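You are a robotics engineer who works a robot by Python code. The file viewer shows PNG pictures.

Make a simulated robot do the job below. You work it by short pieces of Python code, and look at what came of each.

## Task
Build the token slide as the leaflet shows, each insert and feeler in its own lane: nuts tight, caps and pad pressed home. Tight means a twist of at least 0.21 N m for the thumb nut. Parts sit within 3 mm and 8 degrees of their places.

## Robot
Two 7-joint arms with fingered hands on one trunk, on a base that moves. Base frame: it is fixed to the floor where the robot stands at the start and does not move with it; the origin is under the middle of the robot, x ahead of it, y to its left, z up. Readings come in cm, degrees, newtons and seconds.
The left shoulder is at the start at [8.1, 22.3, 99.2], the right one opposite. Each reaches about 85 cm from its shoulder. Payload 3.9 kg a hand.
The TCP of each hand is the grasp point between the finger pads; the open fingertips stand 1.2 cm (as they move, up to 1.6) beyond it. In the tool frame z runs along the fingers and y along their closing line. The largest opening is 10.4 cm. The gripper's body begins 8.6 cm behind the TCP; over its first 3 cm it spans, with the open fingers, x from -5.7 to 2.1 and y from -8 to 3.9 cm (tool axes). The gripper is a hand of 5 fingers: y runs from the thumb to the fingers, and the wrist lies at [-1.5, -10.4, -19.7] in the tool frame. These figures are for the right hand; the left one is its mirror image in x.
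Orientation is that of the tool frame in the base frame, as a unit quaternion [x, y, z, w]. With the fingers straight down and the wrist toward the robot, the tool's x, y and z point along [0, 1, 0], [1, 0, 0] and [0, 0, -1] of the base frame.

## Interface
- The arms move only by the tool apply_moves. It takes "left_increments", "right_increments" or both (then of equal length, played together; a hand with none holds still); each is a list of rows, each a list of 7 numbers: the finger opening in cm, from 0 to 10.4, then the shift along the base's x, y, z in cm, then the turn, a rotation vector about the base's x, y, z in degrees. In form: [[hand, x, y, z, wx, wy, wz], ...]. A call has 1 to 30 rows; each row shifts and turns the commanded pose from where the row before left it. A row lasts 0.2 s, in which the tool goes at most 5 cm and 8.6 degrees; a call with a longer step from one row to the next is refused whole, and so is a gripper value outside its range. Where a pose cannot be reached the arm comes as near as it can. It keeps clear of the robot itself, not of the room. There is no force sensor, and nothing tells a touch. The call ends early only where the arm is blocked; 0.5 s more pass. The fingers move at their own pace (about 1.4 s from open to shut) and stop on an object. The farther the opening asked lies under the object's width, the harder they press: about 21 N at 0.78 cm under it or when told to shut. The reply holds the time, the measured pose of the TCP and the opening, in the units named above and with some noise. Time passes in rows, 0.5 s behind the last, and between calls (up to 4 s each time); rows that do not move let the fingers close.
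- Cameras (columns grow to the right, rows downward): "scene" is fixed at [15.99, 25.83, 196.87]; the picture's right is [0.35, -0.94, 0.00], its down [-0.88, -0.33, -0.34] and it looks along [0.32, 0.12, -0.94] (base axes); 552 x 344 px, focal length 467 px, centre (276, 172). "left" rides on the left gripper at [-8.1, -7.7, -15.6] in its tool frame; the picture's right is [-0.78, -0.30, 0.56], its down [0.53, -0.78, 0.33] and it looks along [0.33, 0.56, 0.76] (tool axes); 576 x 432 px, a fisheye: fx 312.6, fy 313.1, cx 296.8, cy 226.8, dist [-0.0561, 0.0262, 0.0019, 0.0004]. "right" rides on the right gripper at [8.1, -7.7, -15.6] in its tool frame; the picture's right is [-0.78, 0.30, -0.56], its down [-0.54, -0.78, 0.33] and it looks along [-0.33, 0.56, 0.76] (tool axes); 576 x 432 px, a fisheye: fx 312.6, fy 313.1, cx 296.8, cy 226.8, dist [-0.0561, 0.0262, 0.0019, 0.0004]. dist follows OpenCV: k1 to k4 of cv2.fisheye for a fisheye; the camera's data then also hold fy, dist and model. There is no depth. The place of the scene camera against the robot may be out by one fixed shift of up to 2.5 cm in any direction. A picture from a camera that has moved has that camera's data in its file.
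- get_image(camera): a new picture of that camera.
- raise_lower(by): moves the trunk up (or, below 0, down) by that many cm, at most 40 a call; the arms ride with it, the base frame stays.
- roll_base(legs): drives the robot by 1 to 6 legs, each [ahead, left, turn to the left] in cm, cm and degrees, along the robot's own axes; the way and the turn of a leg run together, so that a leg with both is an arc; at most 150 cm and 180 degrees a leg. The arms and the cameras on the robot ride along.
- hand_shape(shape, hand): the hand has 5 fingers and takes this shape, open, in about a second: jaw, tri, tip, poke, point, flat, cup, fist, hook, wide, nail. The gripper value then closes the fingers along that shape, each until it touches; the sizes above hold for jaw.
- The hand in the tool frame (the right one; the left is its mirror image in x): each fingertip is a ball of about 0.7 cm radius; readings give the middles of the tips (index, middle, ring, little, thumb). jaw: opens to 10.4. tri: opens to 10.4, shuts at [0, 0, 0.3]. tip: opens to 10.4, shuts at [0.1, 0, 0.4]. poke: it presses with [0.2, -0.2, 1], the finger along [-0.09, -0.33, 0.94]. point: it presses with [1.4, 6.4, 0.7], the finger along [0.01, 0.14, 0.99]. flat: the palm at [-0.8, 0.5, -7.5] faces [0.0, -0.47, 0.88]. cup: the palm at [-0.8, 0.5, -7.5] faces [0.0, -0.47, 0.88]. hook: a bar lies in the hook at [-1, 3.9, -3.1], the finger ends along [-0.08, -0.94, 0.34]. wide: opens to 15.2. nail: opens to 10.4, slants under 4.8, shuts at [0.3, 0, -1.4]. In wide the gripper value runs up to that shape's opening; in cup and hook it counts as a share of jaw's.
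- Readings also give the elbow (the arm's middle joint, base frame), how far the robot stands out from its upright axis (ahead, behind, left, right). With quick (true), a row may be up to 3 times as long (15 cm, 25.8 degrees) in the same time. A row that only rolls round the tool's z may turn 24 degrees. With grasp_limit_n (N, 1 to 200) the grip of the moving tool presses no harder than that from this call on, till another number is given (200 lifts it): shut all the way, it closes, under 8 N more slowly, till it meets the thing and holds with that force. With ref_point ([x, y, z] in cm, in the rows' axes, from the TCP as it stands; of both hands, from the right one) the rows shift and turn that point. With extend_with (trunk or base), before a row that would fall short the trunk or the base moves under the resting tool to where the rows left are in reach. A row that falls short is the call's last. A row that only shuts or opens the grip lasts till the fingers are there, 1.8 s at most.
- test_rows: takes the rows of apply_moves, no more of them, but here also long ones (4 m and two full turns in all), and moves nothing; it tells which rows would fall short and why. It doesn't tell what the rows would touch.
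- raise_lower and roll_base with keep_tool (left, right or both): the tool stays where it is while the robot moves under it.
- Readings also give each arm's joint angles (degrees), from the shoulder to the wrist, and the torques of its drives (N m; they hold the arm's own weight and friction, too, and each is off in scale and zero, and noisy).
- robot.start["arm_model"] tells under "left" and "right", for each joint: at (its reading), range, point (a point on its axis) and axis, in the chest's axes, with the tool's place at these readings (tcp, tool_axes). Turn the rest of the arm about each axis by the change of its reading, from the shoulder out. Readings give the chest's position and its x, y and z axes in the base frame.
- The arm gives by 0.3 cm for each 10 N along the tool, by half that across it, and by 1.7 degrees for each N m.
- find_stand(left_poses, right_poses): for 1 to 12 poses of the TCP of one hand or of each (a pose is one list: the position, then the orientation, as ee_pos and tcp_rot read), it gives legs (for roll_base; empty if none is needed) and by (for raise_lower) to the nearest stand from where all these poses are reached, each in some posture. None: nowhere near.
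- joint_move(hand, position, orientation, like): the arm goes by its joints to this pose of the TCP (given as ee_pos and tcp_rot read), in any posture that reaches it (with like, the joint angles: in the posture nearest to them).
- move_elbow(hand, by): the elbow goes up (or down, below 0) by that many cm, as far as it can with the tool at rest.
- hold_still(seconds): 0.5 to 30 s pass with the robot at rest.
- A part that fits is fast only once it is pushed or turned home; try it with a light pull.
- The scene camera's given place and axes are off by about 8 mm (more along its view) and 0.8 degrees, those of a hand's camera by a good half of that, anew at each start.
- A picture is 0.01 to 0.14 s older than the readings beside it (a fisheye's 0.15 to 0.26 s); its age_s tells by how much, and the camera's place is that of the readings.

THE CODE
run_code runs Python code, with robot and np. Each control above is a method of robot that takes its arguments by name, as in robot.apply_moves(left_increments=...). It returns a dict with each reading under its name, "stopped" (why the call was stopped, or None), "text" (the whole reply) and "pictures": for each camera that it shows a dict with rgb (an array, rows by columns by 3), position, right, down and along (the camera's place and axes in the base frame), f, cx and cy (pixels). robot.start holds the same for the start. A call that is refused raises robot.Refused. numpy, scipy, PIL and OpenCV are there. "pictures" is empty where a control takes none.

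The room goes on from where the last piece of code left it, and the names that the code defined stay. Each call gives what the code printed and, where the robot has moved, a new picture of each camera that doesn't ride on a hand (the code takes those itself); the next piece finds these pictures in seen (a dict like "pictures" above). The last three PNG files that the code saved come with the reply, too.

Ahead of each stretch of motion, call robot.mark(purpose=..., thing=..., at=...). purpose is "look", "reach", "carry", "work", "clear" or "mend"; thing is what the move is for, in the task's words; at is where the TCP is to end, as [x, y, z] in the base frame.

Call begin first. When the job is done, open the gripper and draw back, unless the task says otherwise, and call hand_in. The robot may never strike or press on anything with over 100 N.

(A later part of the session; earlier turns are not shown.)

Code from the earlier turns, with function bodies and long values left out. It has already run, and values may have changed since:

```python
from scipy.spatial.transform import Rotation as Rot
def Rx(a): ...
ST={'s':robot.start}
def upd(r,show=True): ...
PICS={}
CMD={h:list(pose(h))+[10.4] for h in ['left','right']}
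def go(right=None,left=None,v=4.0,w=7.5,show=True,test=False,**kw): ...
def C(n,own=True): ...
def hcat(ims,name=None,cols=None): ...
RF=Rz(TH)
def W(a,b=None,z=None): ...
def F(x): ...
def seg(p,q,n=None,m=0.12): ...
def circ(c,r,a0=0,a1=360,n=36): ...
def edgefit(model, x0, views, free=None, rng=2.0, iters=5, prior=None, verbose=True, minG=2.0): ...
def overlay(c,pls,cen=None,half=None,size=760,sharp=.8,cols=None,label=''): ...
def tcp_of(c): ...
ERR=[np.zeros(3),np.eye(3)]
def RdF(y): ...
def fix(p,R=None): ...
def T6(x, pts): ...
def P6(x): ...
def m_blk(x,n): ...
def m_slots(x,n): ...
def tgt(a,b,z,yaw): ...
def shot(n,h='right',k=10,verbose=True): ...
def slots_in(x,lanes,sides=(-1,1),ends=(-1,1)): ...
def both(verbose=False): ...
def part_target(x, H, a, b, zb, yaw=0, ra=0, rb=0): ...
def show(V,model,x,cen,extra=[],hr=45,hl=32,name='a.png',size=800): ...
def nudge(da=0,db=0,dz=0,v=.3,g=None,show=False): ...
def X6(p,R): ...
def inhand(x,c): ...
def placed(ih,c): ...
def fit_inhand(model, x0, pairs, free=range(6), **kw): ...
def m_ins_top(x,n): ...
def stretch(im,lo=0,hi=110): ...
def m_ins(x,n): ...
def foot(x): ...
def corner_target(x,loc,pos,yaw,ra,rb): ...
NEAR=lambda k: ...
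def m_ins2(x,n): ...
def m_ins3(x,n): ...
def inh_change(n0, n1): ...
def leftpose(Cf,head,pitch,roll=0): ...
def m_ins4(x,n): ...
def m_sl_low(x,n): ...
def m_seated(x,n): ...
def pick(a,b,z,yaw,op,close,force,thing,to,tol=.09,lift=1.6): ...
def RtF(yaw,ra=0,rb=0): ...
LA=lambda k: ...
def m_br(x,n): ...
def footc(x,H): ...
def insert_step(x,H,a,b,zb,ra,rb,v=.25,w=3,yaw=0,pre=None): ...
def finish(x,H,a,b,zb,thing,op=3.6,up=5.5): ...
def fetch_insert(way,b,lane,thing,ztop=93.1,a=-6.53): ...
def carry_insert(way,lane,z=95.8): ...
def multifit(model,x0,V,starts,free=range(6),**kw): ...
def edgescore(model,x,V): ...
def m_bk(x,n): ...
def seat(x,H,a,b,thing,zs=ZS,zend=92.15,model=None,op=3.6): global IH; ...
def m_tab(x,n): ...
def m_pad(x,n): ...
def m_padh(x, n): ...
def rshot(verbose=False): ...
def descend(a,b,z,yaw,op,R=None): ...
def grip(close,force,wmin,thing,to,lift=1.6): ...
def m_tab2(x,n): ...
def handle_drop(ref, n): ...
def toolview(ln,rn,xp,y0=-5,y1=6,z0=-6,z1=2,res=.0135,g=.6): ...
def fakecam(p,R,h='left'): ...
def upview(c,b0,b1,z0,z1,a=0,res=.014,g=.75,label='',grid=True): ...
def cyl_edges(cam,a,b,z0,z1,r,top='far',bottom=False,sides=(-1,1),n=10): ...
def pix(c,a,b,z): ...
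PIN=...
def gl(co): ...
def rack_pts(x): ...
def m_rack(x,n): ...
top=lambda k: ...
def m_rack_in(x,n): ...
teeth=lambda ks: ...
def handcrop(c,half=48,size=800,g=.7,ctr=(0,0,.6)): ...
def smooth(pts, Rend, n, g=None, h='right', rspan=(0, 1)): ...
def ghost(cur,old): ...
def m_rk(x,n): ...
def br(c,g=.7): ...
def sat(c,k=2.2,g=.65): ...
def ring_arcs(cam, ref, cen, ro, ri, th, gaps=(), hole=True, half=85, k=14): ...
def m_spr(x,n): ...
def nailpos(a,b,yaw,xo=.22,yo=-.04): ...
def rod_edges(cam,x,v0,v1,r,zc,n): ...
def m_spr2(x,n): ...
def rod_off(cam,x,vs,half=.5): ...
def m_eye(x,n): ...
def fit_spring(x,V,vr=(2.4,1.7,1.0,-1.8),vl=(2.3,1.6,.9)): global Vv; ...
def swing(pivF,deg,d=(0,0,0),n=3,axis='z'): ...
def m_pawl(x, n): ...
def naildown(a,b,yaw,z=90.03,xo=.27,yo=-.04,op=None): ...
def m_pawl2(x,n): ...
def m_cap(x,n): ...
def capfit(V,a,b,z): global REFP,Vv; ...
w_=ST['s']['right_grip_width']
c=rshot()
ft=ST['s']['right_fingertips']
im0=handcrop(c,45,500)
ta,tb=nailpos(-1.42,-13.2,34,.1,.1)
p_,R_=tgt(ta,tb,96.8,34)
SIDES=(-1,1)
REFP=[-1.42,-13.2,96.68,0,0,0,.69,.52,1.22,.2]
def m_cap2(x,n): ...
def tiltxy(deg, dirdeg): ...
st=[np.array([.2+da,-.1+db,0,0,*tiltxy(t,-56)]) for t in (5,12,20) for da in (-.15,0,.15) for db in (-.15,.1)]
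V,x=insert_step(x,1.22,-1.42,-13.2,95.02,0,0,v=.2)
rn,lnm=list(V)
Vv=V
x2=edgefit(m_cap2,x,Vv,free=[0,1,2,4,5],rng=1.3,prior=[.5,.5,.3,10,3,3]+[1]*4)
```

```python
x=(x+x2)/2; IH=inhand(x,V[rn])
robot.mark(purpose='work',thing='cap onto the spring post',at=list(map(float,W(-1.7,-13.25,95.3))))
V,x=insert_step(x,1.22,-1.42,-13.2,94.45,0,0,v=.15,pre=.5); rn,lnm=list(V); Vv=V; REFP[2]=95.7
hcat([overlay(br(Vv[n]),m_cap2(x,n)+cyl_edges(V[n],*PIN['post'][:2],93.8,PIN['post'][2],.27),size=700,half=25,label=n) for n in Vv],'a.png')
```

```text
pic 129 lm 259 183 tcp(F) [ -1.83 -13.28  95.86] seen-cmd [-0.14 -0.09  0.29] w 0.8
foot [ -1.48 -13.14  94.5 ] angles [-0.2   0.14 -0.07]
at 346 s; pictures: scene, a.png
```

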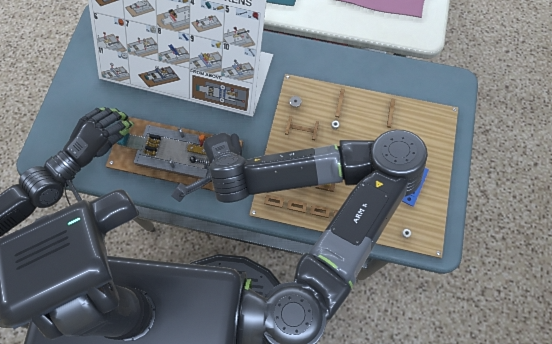

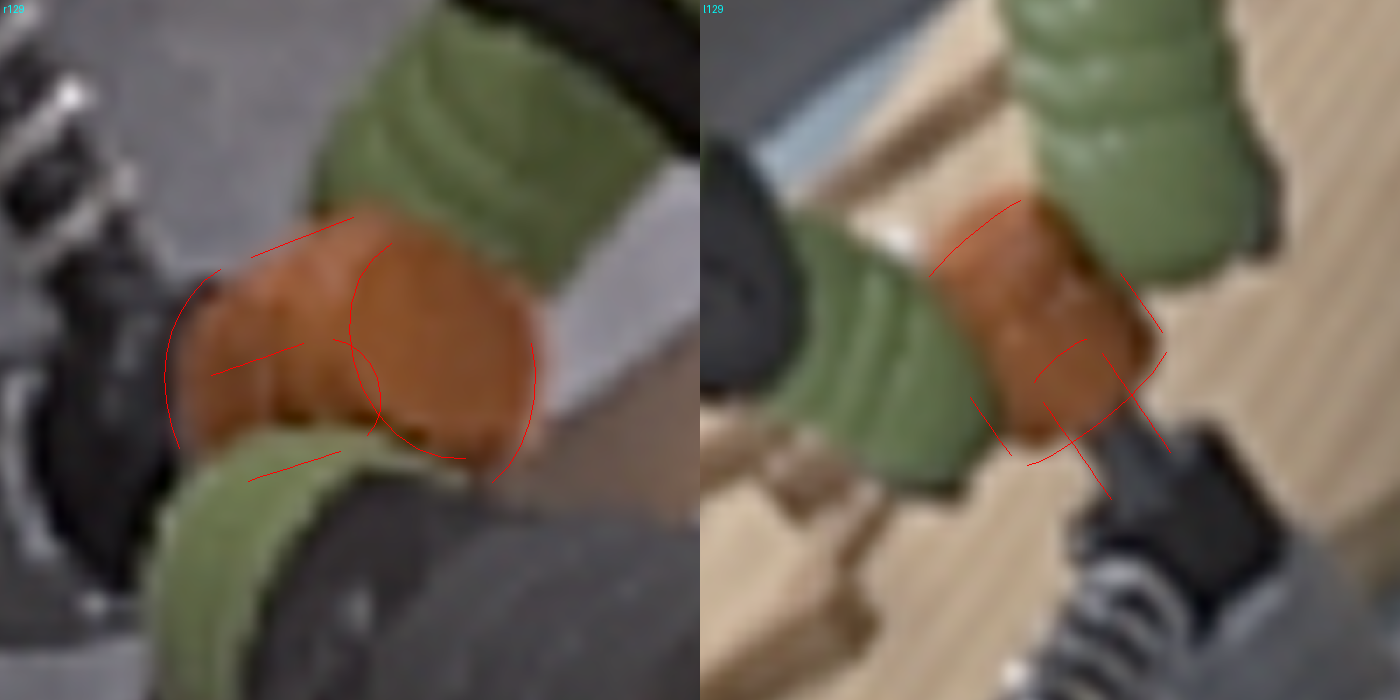

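```python
nudge(.07,-.08,0,v=.11); nudge(0,0,-.33,v=.12)
V=both(); rn,lnm=list(V); Vv=V; x=np.r_[placed(IH,V[rn]),x[6:]]; print(footc(x,1.22)); REFP[2]=95.4
hcat([overlay(br(Vv[n]),m_cap2(x,n)+cyl_edges(V[n],*PIN['post'][:2],93.8,PIN['post'][2],.27),size=700,half=25,label=n) for n in Vv],'a.png')
```

```text
pic 130 lm 249 157 tcp(F) [ -1.77 -13.38  95.49] seen-cmd [-0.15 -0.11  0.24] w 0.8
[ -1.41 -13.25  94.12]
at 348 s; pictures: scene, a.png
```

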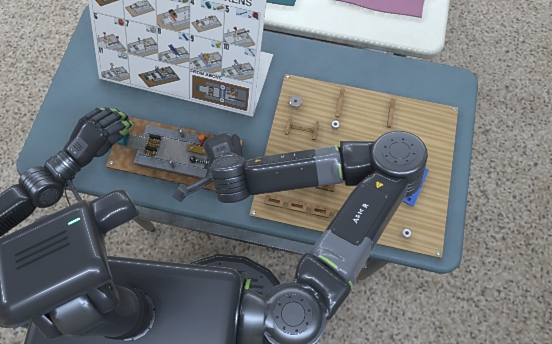

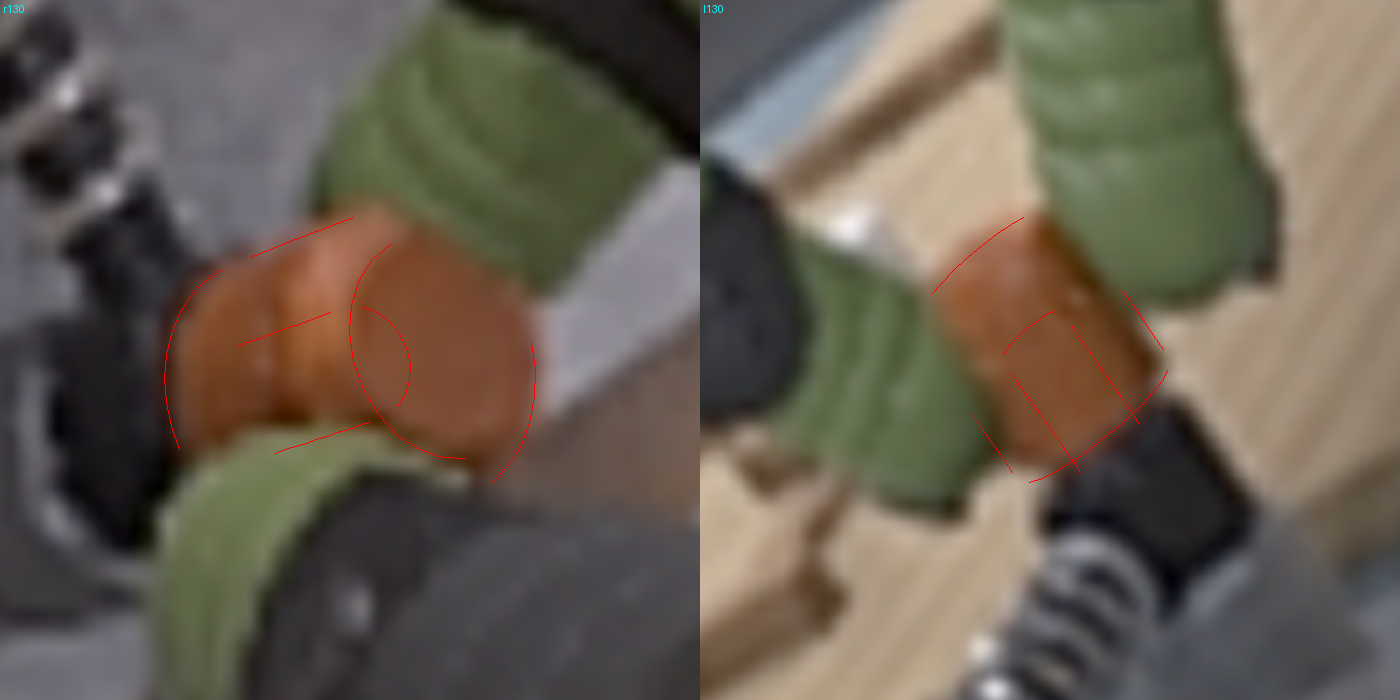

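```python
robot.mark(purpose='clear',thing='cap on the spring post',at=list(map(float,W(-1.5,-13.3,99))))
p0=CMD['right'][0]+[0,0,-.15]
p_,R_=tgt(-1.45,-13.3,99,34)
go(right=[(p0,None,None),(None,None,1.5),(None,None,2.1),(None,None,2.4),(p0+[0,0,.5],None,2.4),(p0+[0,0,1.8],None,2.4),(p_,R_,2.4,2)],show=False)
robot.mark(purpose='reach',thing='top of the cap on the spring post',at=list(map(float,W(-1.4,-13.3,96.3))))
r=robot.hand_shape(shape='poke',hand='right'); upd(r,False); print(r['right_fingertips'],r['right_grip_width']); CMD['right'][2]=min(10.4,max(0,r['right_grip_width']))
V=both(); rn,lnm=list(V)
hcat([toolview(lnm,rn,.2,z0=-5,z1=6),handcrop(V[rn],70)],'a.png')
```

```text
[[0.18, 0.63, 0.5], [-0.92, -0.44, -4.05], [-2.53, -0.75, -5.18], [-3.71, -0.73, -5.7], [0.99, 0.14, -3.98]] 0.01
pic 131 lm 266 186 tcp(F) [ -1.47 -13.38  99.04] seen-cmd [-0.17 -0.19  0.28] w 0.01
at 353 s; pictures: scene, a.png
```

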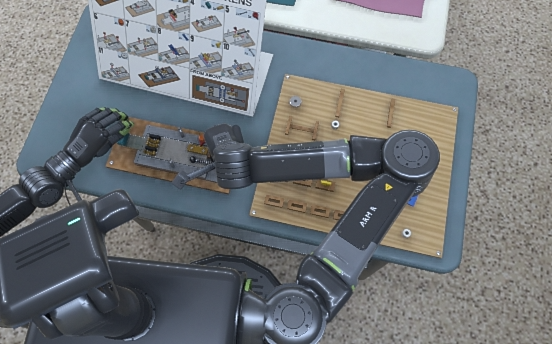

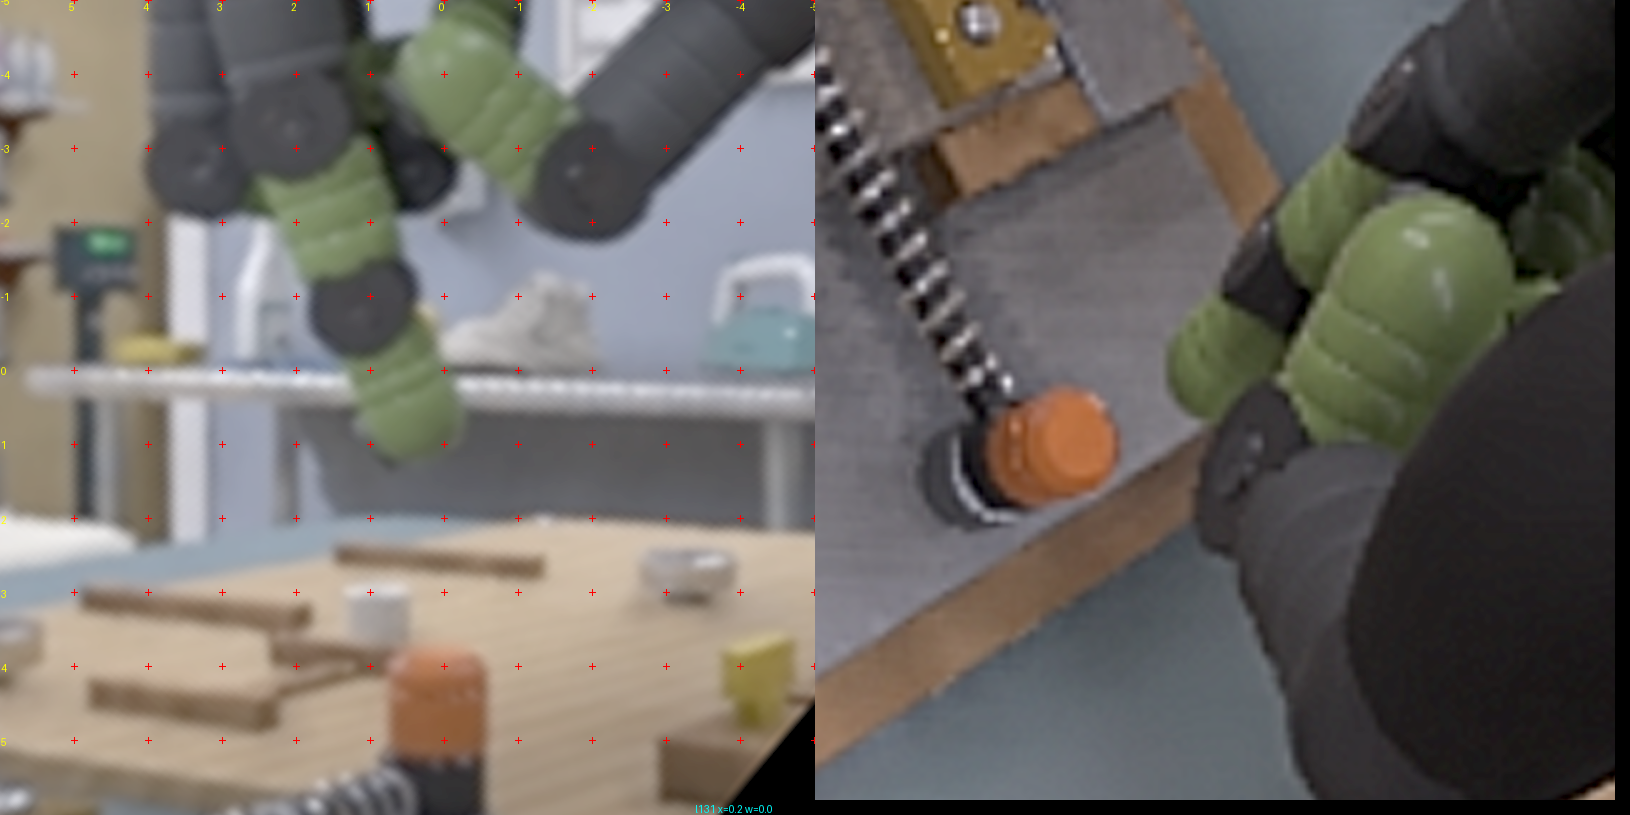

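```python
def Rlean(yaw,deg): return RdF(yaw)@Rx(-deg)
Rp=Rlean(34,15); print('finger dir',RF.T@Rp@np.array([-0.09,-0.33,0.94]))
TIPP=np.array([.18,.57,.5])
def poke_at(a,b,z,R): return fix(W(a,b,z+.72)-R@TIPP,R)
def capz(l,a,b,z0=95.22):
    # height of the cap from its outline in a left picture, by matching against the unpressed picture
    return None
p_,R_=poke_at(-1.42,-13.2,95.22,Rp)
_=go(right=[(p_+[0,0,.6],R_,None,1.0)],test=True)
robot.mark(purpose='work',thing='press the cap on the spring post home',at=list(map(float,p_)))
go(right=[(p_+[0,0,.6],R_,None,1.0),(p_,R_,None,.3),(p_+[0,0,-.6],R_,None,.15)],show=False)
V=both(); rn,lnm=list(V); print(ST['s']['right_fingertips'][0],ST['s']['right_joint torques'],PICS['r131']['st']['right_joint torques'])
hcat([upview(C(k),-15.5,-11,92.5,97.5,-1.42,.006,label=k) for k in ('l131',lnm)],'a.png')
```

```text
finger dir [-0.01 -0.12 -0.99]
3 rows: every row is in reach
right fingertips at the last pose, as now bent (base frame): [[46.6, 51.3, 96.5], [46.1, 49.3, 101.3], [46.8, 47.8, 102.0], [47.4, 46.7, 102.6], [45.3, 50.6, 100.7]]
pic 132 lm 275 158 tcp(F) [ -1.91 -13.71  96.29] seen-cmd [-0.2  -0.17  0.89] w 0.01
[0.21, -0.07, 0.32] [7.66, 0.82, 2.05, 1.02, 0.76, -0.04, -0.15] [12.7, -0.46, 7.06, 1.23, -0.68, 0.17, 0.01]
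at 356 s; pictures: scene, a.png
```

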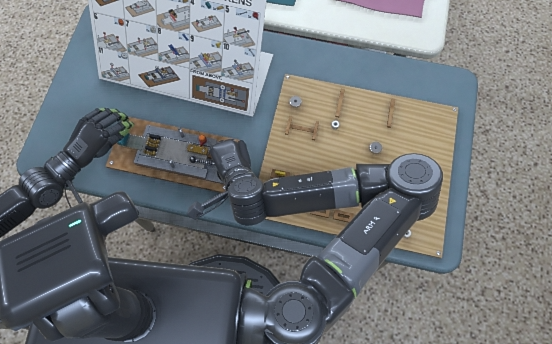

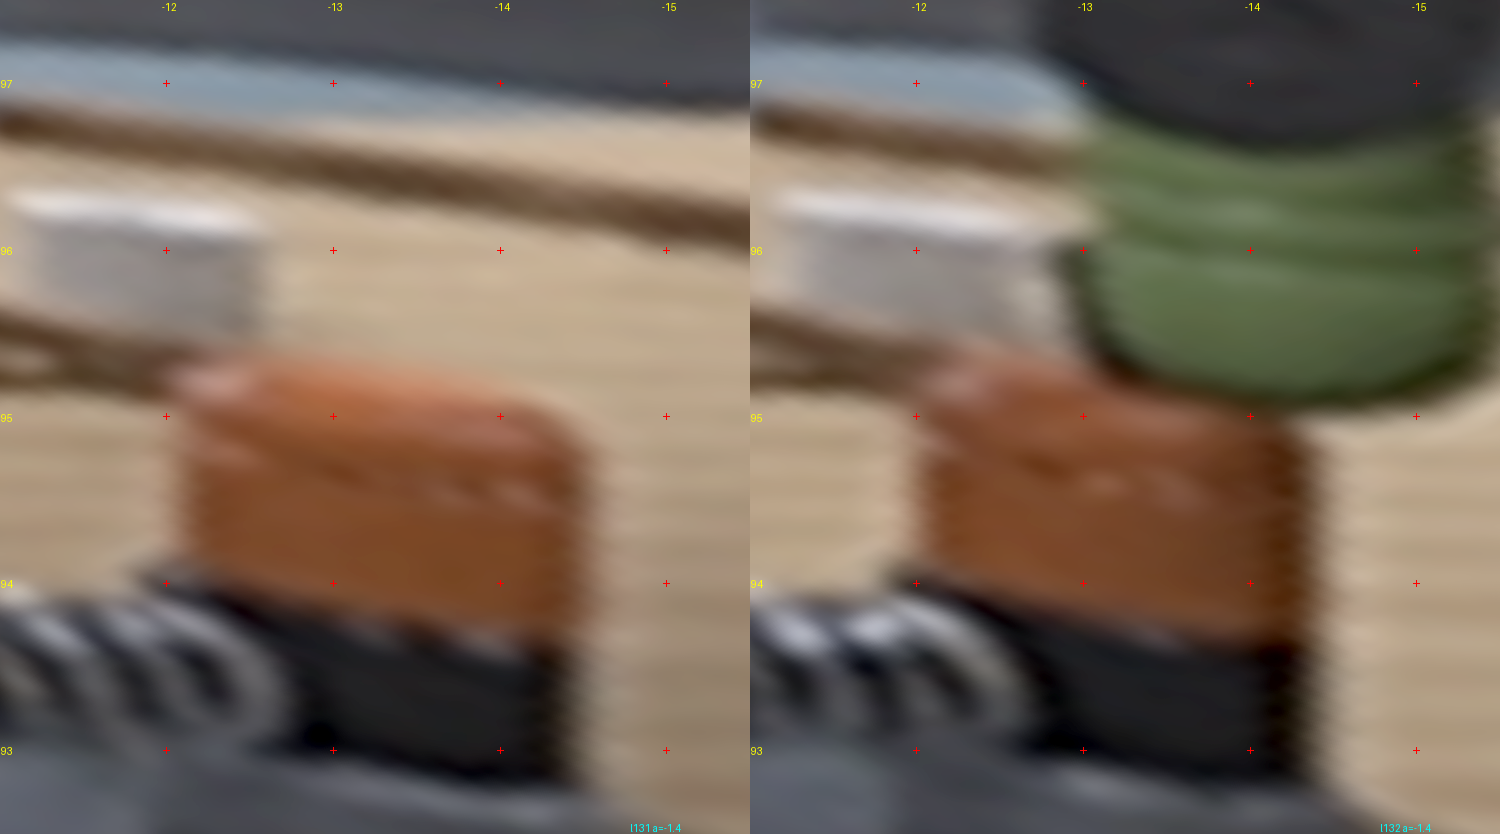

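```python
go(right=[(CMD['right'][0]+[0,0,-.42],None,None,.14)],show=False)
V=both(); rn,lnm=list(V); print(ST['s']['right_fingertips'][0],ST['s']['right_joint torques'])
hcat([upview(C(k),-15.5,-11,92.5,97.5,-1.42,.006,label=k) for k in ('l131',lnm)],'a.png')
```

```text
pic 133 lm 277 183 tcp(F) [ -1.99 -13.74  96.3 ] seen-cmd [-0.28 -0.21  1.33] w 0.01
[0.21, -0.07, 0.32] [5.26, 0.89, -0.4, -0.38, 1.74, -0.03, -0.23]
at 357 s; pictures: scene, a.png
```

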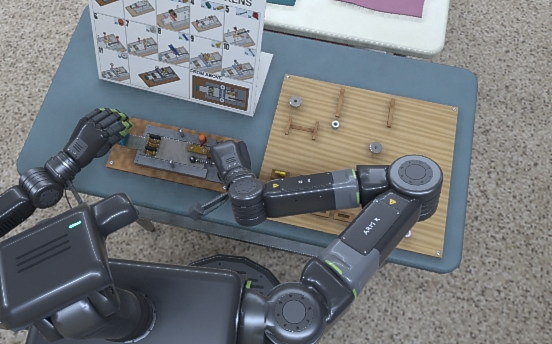

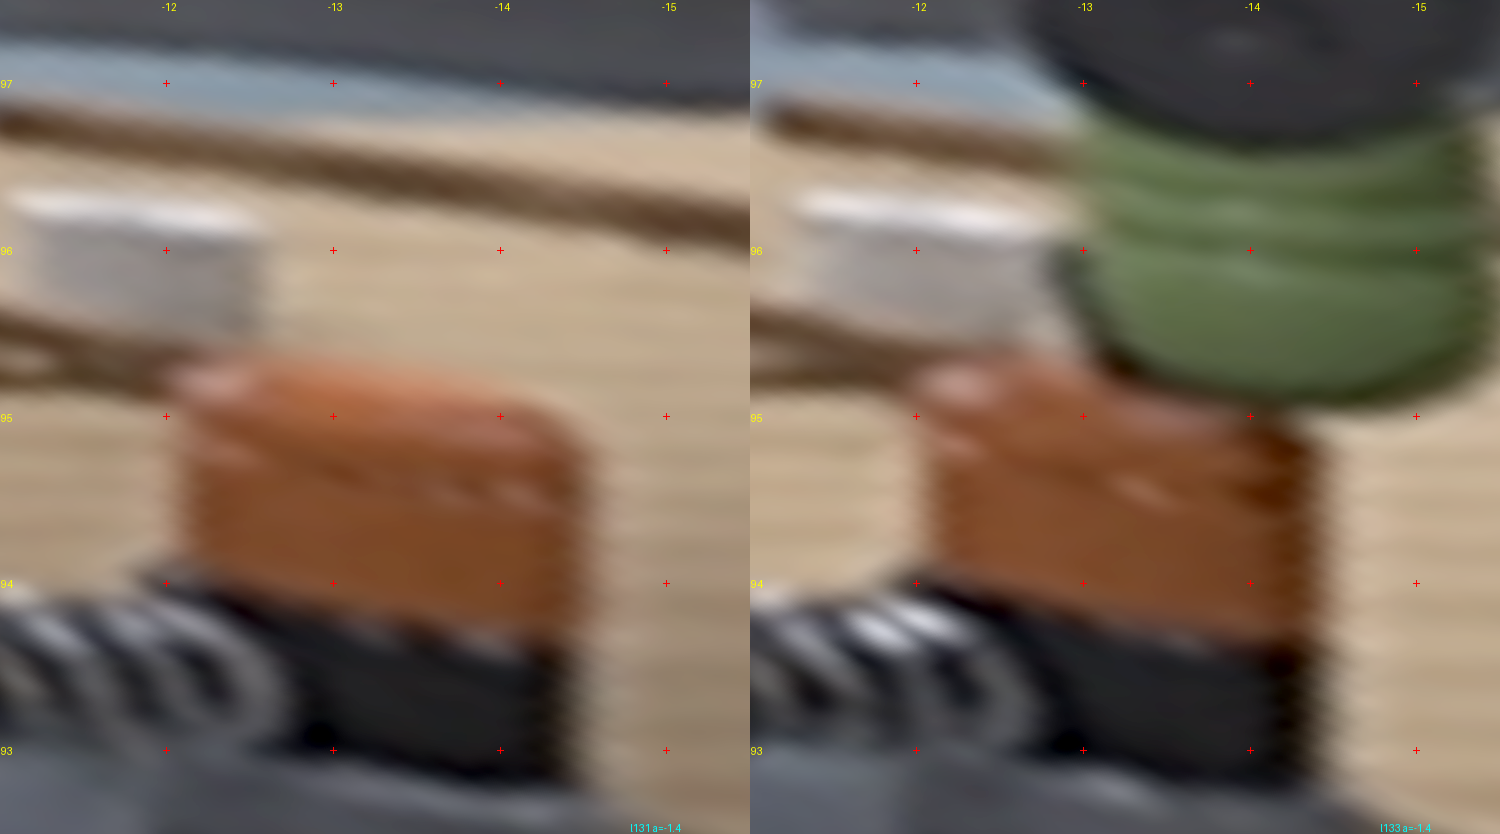

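```python
def ERRof(n):
    t,R=tcp_of(C(n)); cm=PICS[n]['cmd']; return [t-cm[0],R@cm[1].T]
ERR[0],ERR[1]=ERRof('r131')
TIPP=np.array([.2,.35,.45])
p_,R_=poke_at(3.95,-6.72,95.22,Rp)
robot.mark(purpose='work',thing='press the cap on the pawl pin home',at=list(map(float,p_)))
p0=CMD['right'][0].copy()
go(right=[(p0+[0,0,1.2],None,None,.6)]+[(p0+RF@[.5,.6,2.8],None,None,2),(p_+RF@[-.6,-.7,1.7],R_,None,2.5),(p_+[0,0,.6],R_,None,1.0),(p_,R_,None,.3),(p_+[0,0,-1.0],R_,None,.17)],show=False)
V=both(); rn,lnm=list(V); print(ST['s']['right_fingertips'][0],ST['s']['right_joint torques'])
hcat([upview(C(k),-9,-4.5,92.5,97.5,3.95,.006,label=k) for k in ('l131',lnm)],'a.png')
```

```text
pic 134 lm 271 161 tcp(F) [ 3.68 -7.05 96.33] seen-cmd [-0.18 -0.11  1.32] w 0.01
[0.21, -0.07, 0.32] [6.04, -0.45, -0.13, 0.62, 1.79, -0.01, -0.21]
at 361 s; pictures: scene, a.png
```

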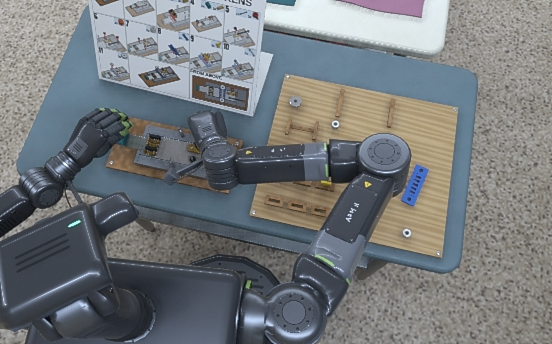

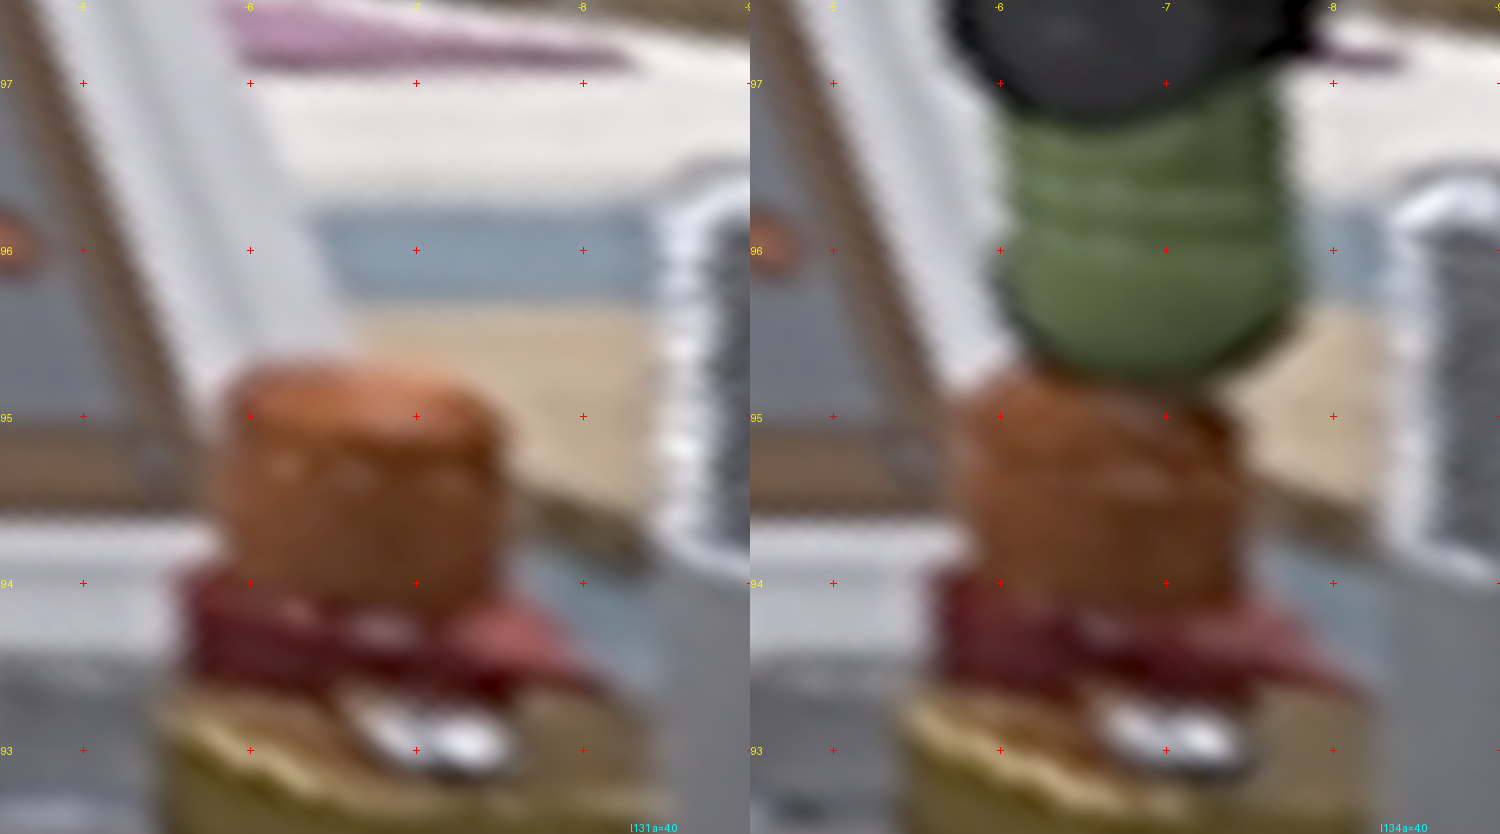

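```python
for k in list(range(67,78))+[117,118,119,120,121,122,123,131,132,133,134]:
    n='r%d'%k; s=PICS[n]['st']; e=ERRof(n); t=F(tcp_of(C(n))[0])
    print(n,'tcp',t,'seen-cmd',RF.T@e[0],'rot',np.round(Rot.from_matrix(RF.T@e[1]@RF).as_rotvec(degrees=True),2),'tq',np.round(s['right_joint torques'],1),'tips',s['right_fingertips'][0],s['right_fingertips'][4])
hcat([upview(C(k),10,14.5,91.3,96,-1.72,.0105,label=k) for k in ('l71','l72','l73','l74','l75','l76','l77','l78')],'a.png',4)
```

```text
r67 tcp [-0.05 12.13 97.  ] seen-cmd [-0.03 -0.22  0.32] rot [ 0.42 -0.09 -0.07] tq [15.9 -1.5  8.3  1.2  0.1  0.8  0. ] tips [0.86, 1.26, 0.4] [-0.01, -1.4, 0.26]
r68 tcp [-0.16 12.1  96.46] seen-cmd [-0.03 -0.24  0.31] rot [0.08 0.08 0.01] tq [15.8 -1.5  8.2  1.2  0.1  0.8  0. ] tips [0.86, 1.26, 0.4] [-0.01, -1.4, 0.26]
r69 tcp [-0.18 12.11 95.99] seen-cmd [-0.04 -0.24  0.28] rot [ 0.31 -0.08 -0.39] tq [16.2 -0.7  8.3  1.3  0.1  0.7  0. ] tips [0.86, 1.26, 0.4] [-0.01, -1.4, 0.26]
r70 tcp [-0.17 12.09 95.57] seen-cmd [-0.04 -0.27  0.32] rot [ 0.34  0.26 -0.27] tq [15.8 -1.5  8.1  1.4  0.1  0.7  0.1] tips [0.86, 1.26, 0.4] [-0.01, -1.4, 0.26]
r71 tcp [-0.17 12.1  95.13] seen-cmd [-0.04 -0.29  0.32] rot [ 0.46  0.14 -0.09] tq [15.6 -1.5  7.8  1.3  0.   0.7  0. ] tips [0.86, 1.26, 0.4] [-0.01, -1.4, 0.26]
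r72 tcp [-0.17 12.16 94.93] seen-cmd [-0.03 -0.25  0.35] rot [-0.  -0.1 -0.4] tq [15.8 -2.2  8.1  1.3 -0.   1.   0. ] tips [0.83, 1.38, 0.37] [-0.17, -1.54, 0.3]
r73 tcp [-0.23 12.18 94.83] seen-cmd [-0.09 -0.21  0.47] rot [ 0.14 -0.26 -0.05] tq [14.1 -1.6  6.8  1.8  0.2  0.5  0. ] tips [0.81, 1.35, 0.25] [-0.17, -1.54, 0.3]
r74 tcp [-0.23 12.2  94.77] seen-cmd [-0.12 -0.19  0.56] rot [ 0.13 -0.25 -0.05] tq [14.3 -1.8  6.4  1.1 -0.   0.4 -0. ] tips [0.81, 1.28, 0.47] [-0.17, -1.54, 0.3]
r75 tcp [-0.16 12.14 94.88] seen-cmd [-0.08 -0.25  0.15] rot [-0.   -0.17 -0.06] tq [16.4 -1.2  9.   1.5  0.1  1.   0. ] tips [0.81, 1.28, 0.47] [-0.17, -1.54, 0.3]
r76 tcp [-0.15 12.12 95.16] seen-cmd [-0.07 -0.27  0.23] rot [ 0.08 -0.17 -0.06] tq [16.5 -1.3  8.9  1.5  0.1  0.9  0. ] tips [0.81, 1.28, 0.47] [-0.17, -1.54, 0.3]
r77 tcp [-0.19 12.12 94.72] seen-cmd [-0.11 -0.27  0.26] rot [-0.04 -0.19 -0.11] tq [15.8 -1.3  8.2  1.5  0.   0.8 -0. ] tips [0.85, 2.42, 0.46] [-0.04, -2.52, 0.35]
r117 tcp [ 4.04 -6.8  96.78] seen-cmd [-0.13 -0.13  0.3 ] rot [ 0.32  0.   -0.23] tq [15.  -0.2  8.2  1.1 -0.2  0.7  0. ] tips [0.11, 1.32, 0.26] [0.06, -1.25, 0.18]
r118 tcp [ 3.97 -6.99 96.26] seen-cmd [-0.14 -0.18  0.24] rot [-0.02 -0.16 -0.33] tq [14.9 -0.5  8.2  1.3 -0.3  0.6 -0. ] tips [0.11, 1.32, 0.26] [0.06, -1.25, 0.18]
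r119 tcp [ 4.   -6.94 95.75] seen-cmd [-0.15 -0.2   0.22] rot [ 0.37 -0.16 -0.04] tq [14.7 -0.6  8.2  1.6 -0.3  0.7  0. ] tips [0.07, 1.21, 0.31] [-0.02, -1.29, 0.22]
r120 tcp [ 4.1  -6.95 95.02] seen-cmd [-0.05 -0.22  0.33] rot [ 0.2  -0.34 -0.29] tq [13.1 -1.8  7.1  2.4  0.2  0.9  0.1] tips [0.23, 1.11, 0.28] [-0.04, -0.98, 0.15]
r121 tcp [ 4.11 -6.94 94.9 ] seen-cmd [ 0.01 -0.23  0.58] rot [ 0.33 -0.48 -0.27] tq [11.2 -1.6  5.3  2.7  0.5  0.6  0.1] tips [0.16, 0.93, 0.39] [-0.08, -1.02, 0.23]
r122 tcp [ 4.13 -7.03 95.53] seen-cmd [-0.01 -0.31  0.2 ] rot [ 0.13 -0.29 -0.3 ] tq [14.3 -1.5  8.3  2.8  0.1  1.2  0.1] tips [0.16, 0.93, 0.39] [0.23, -0.98, 0.25]
r123 tcp [ 4.14 -6.99 95.06] seen-cmd [ 0.04 -0.33  0.35] rot [ 0.18 -0.37 -0.34] tq [13.  -2.2  7.3  2.9  0.3  1.1  0.1] tips [0.11, 1.08, 0.34] [0.16, -1.06, 0.23]
r131 tcp [ -1.47 -13.38  99.04] seen-cmd [-0.17 -0.19  0.28] rot [ 0.13 -0.45 -0.3 ] tq [12.7 -0.5  7.1  1.2 -0.7  0.2  0. ] tips [0.11, 0.08, 0.26] [0.63, -0.29, -4.11]
r132 tcp [ -1.91 -13.71  96.29] seen-cmd [-0.2  -0.17  0.89] rot [ 0.6  -0.5   0.02] tq [ 7.7  0.8  2.   1.   0.8 -0.  -0.2] tips [0.21, -0.07, 0.32] [0.63, -0.29, -4.11]
r133 tcp [ -1.99 -13.74  96.3 ] seen-cmd [-0.28 -0.21  1.33] rot [ 0.88 -0.81  0.07] tq [ 5.3  0.9 -0.4 -0.4  1.7 -0.  -0.2] tips [0.21, -0.07, 0.32] [0.63, -0.29, -4.11]
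r134 tcp [ 3.68 -7.05 96.33] seen-cmd [-0.18 -0.11  1.32] rot [ 0.88 -0.83 -0.01] tq [ 6.  -0.4 -0.1  0.6  1.8 -0.  -0.2] tips [0.21, -0.07, 0.32] [0.63, -0.29, -4.11]
at 361 s; pictures: a.png
```

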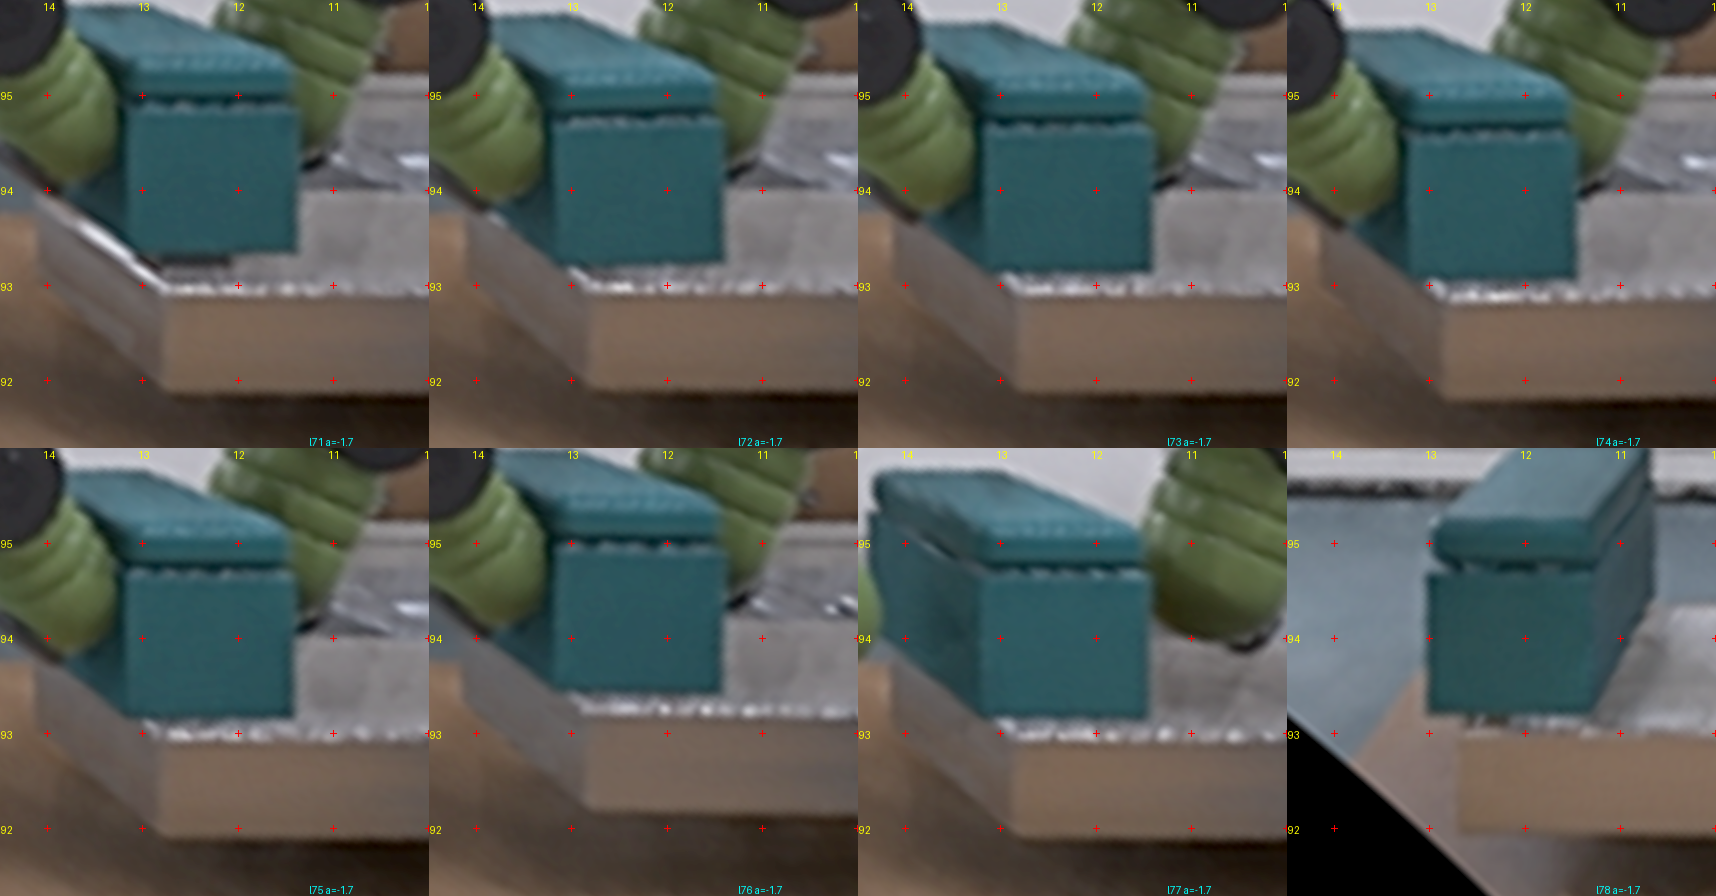

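```python
ERR[0],ERR[1]=ERRof('r131')
robot.mark(purpose='reach',thing='cap on the pawl pin, to try it',at=list(map(float,W(3.95,-6.72,95.25))))
p0=CMD['right'][0].copy(); p_,R_=tgt(3.95,-6.72,99.3,34)
go(right=[(p0+[0,0,1.3],None,None,.65),(p_,R_,None,1.5)],show=False)
r=robot.hand_shape(shape='tip',hand='right'); upd(r,False); CMD['right'][2]=10.4
go(right=[(p_+[0,0,-1.3],None,2.4,.25)],show=False)
c=rshot()
ta,tb=nailpos(3.95,-6.72,34,.03,-.08)
c=descend(ta,tb,95.22,34,2.4)
l=shot('lchk2','left',verbose=False)
hcat([handcrop(c,45,700),upview(l,-10,-3.5,92.5,97.5,3.95,.0075)],'a.png')
```

```text
r135 lm 245 tcp [ 4.04 -6.6  97.93] seen-cmd [-0.08 -0.08  0.21] w 2.32
r136 lm 220 tcp [ 3.98 -6.84 95.32] seen-cmd [-0.14 -0.22  0.31] w 2.32
 off [-0.06 -0.14  0.1 ]
at 367 s; pictures: scene, a.png
```

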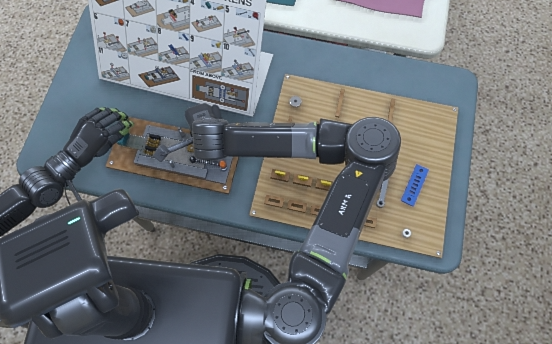

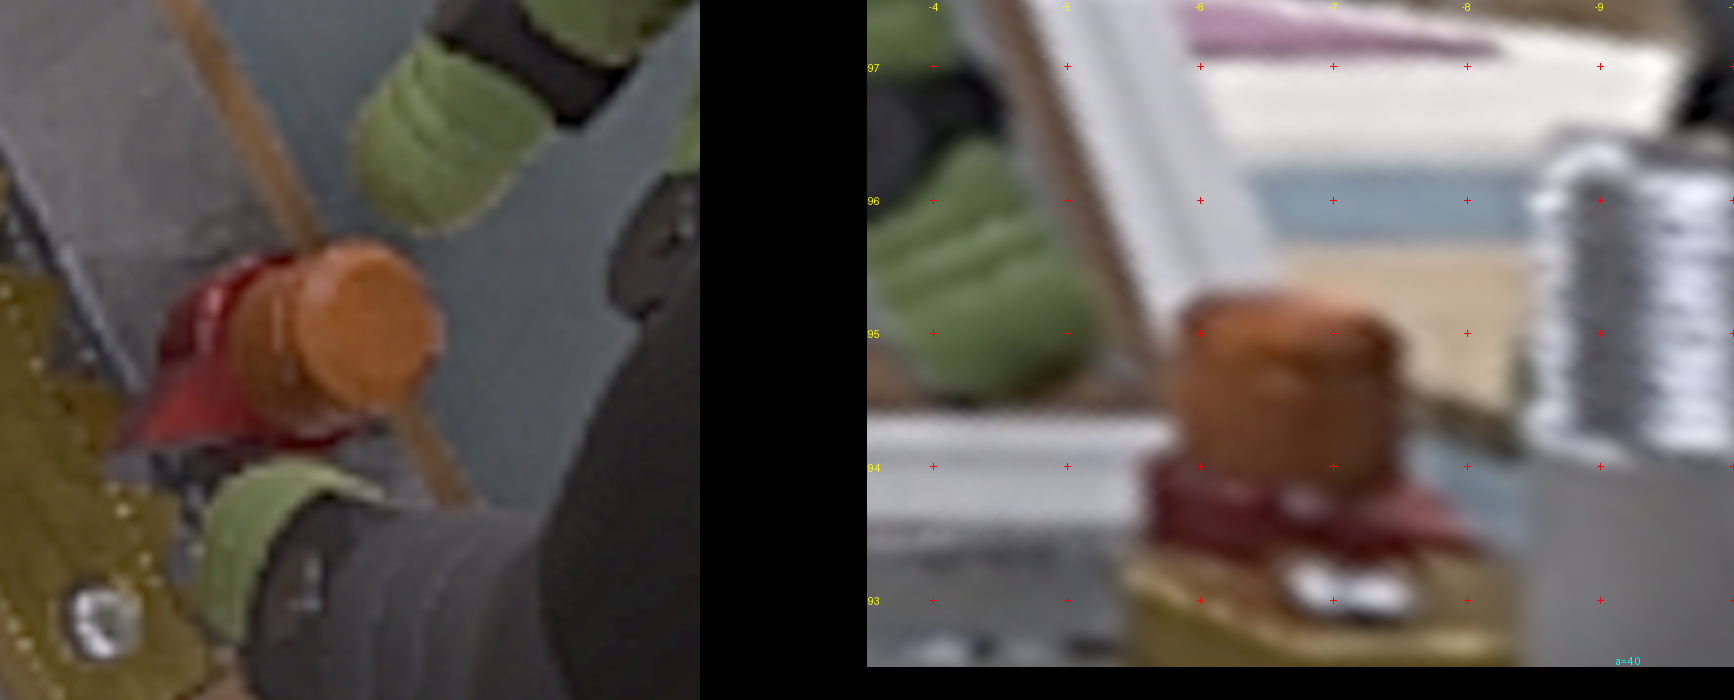

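```python
robot.mark(purpose='work',thing='light pull on the cap to try it',at=list(map(float,W(4.0,-6.7,95.55))))
go(right=[(CMD['right'][0]+RF@[.06,.12,-.08],None,2.0),(None,None,0.0)],grasp_limit_n=5,show=False)
V0=both(); print(ST['s']['right_fingertips'][0],ST['s']['right_fingertips'][4],ST['s']['right_joint torques'])
nudge(0,0,.33,v=.17)
V=both(); print(ST['s']['right_fingertips'][0],ST['s']['right_fingertips'][4],ST['s']['right_joint torques'])
hcat([upview(C(k),-9,-4.5,92.5,97,3.95,.0075,label=k) for k in ('lchk2',list(V0)[1],list(V)[1])],'a.png')
```

```text
pic 137 lm 214 149 tcp(F) [ 3.95 -6.73 95.2 ] seen-cmd [-0.22 -0.23  0.27] w 1.72
[0.11, 1.22, 0.29] [0.03, -1.29, 0.2] [14.84, -0.18, 8.08, 1.13, -0.89, 0.29, 0.01]
pic 138 lm 215 148 tcp(F) [ 3.96 -6.67 95.44] seen-cmd [-0.21 -0.17  0.18] w 1.73
[0.11, 1.22, 0.29] [-0.04, -1.41, 0.21] [15.67, -0.92, 9.09, 1.14, -1.2, 0.53, 0.07]
at 370 s; pictures: scene, a.png
```

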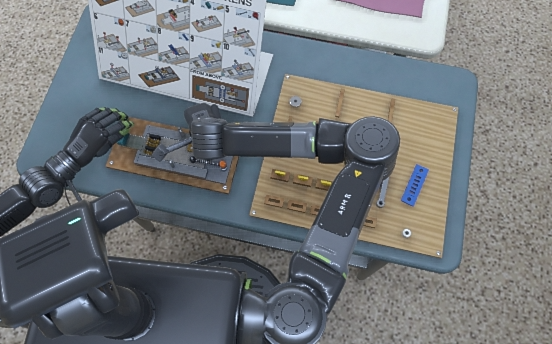

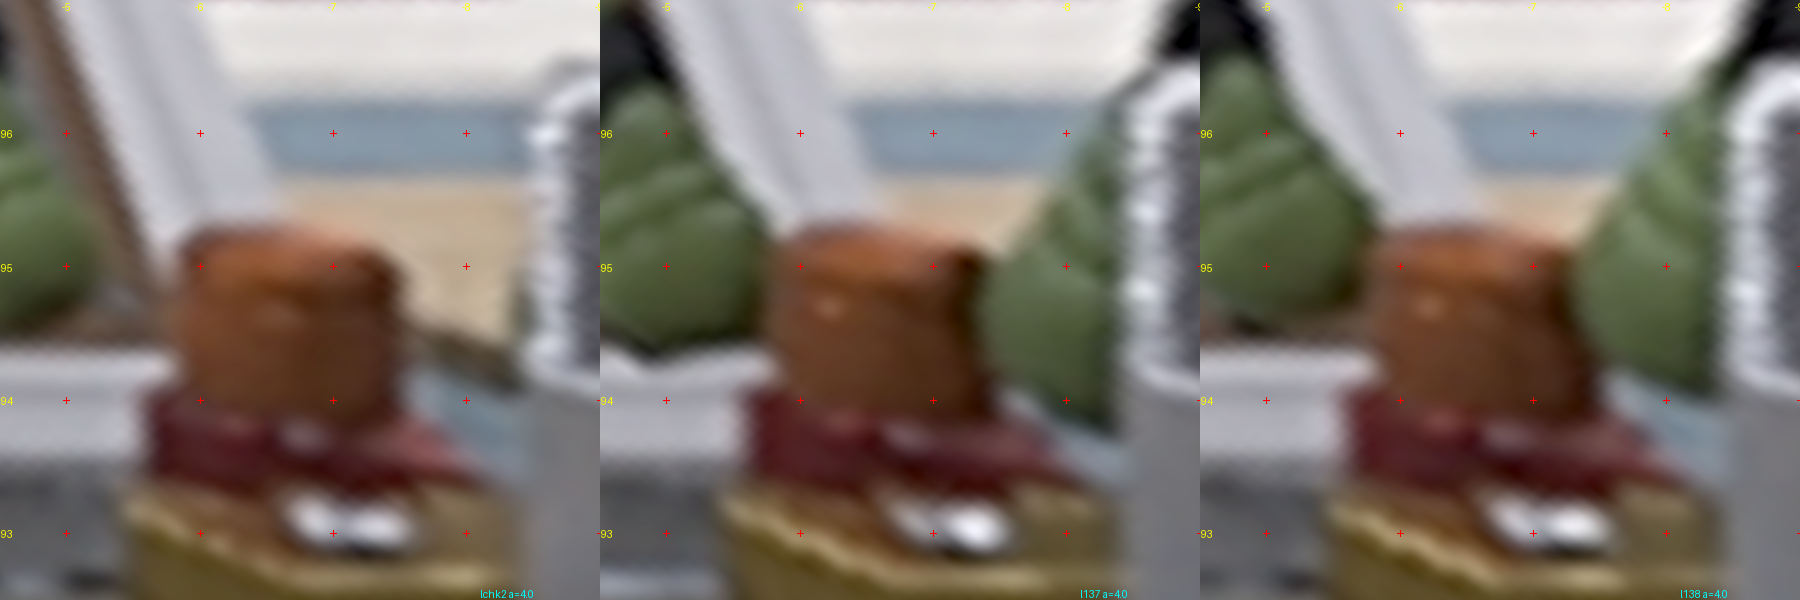

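```python
ERR[0],ERR[1]=ERRof('r136')
ta,tb=nailpos(-1.42,-13.2,34,.03,-.08)
robot.mark(purpose='reach',thing='cap on the spring post, to try it',at=list(map(float,W(ta,tb,95.2))))
p0=CMD['right'][0].copy(); p_,R_=tgt(ta,tb,95.2,34)
go(right=[(None,None,1.8),(None,None,2.3),(p0+[0,0,.4],None,2.6),(p0+RF@[-.3,-.3,2.2],None,2.6),(p_+RF@[.5,.6,2.6],R_,2.6,2.7),(p_+[0,0,1.3],R_,2.6),(p_,R_,2.6,.7)],show=False)
c=rshot(); off=np.array([ta,tb,95.2])-F(tcp_of(c)[0]); print(off); assert np.abs(off).max()<.3
l=shot('lchk3','left',verbose=False)
robot.mark(purpose='work',thing='light pull on the cap to try it',at=list(map(float,W(ta,tb,95.5))))
go(right=[(CMD['right'][0]+RF@off,None,2.0),(None,None,0.0)],grasp_limit_n=5,show=False)
V0=both(); print(ST['s']['right_fingertips'][0],ST['s']['right_fingertips'][4],ST['s']['right_joint torques'])
nudge(0,0,.33,v=.17)
V=both(); print(ST['s']['right_fingertips'][0],ST['s']['right_fingertips'][4],ST['s']['right_joint torques'])
hcat([upview(C(k),-15.5,-11,92.5,97,-1.42,.0075,label=k) for k in ('lchk3',list(V0)[1],list(V)[1])],'a.png')
```

```text
r139 lm 241 tcp [ -1.3  -13.07  95.09] seen-cmd [-0.09 -0.11  0.21] w 2.64
[-0.04 -0.11  0.11]
pic 140 lm 246 181 tcp(F) [ -1.35 -13.2   95.22] seen-cmd [-0.11 -0.12  0.22] w 1.3
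[0.05, 0.97, 0.36] [0.04, -1.36, 0.33] [13.01, -0.11, 7.26, 1.93, -0.7, 0.19, 0.02]
pic 141 lm 245 157 tcp(F) [ -1.38 -13.22  95.38] seen-cmd [-0.14 -0.15  0.06] w 1.22
[0.08, 1.07, 0.36] [0.04, -1.36, 0.33] [13.95, -0.09, 8.31, 2.32, -0.98, 0.33, 0.04]
at 377 s; pictures: scene, a.png
```

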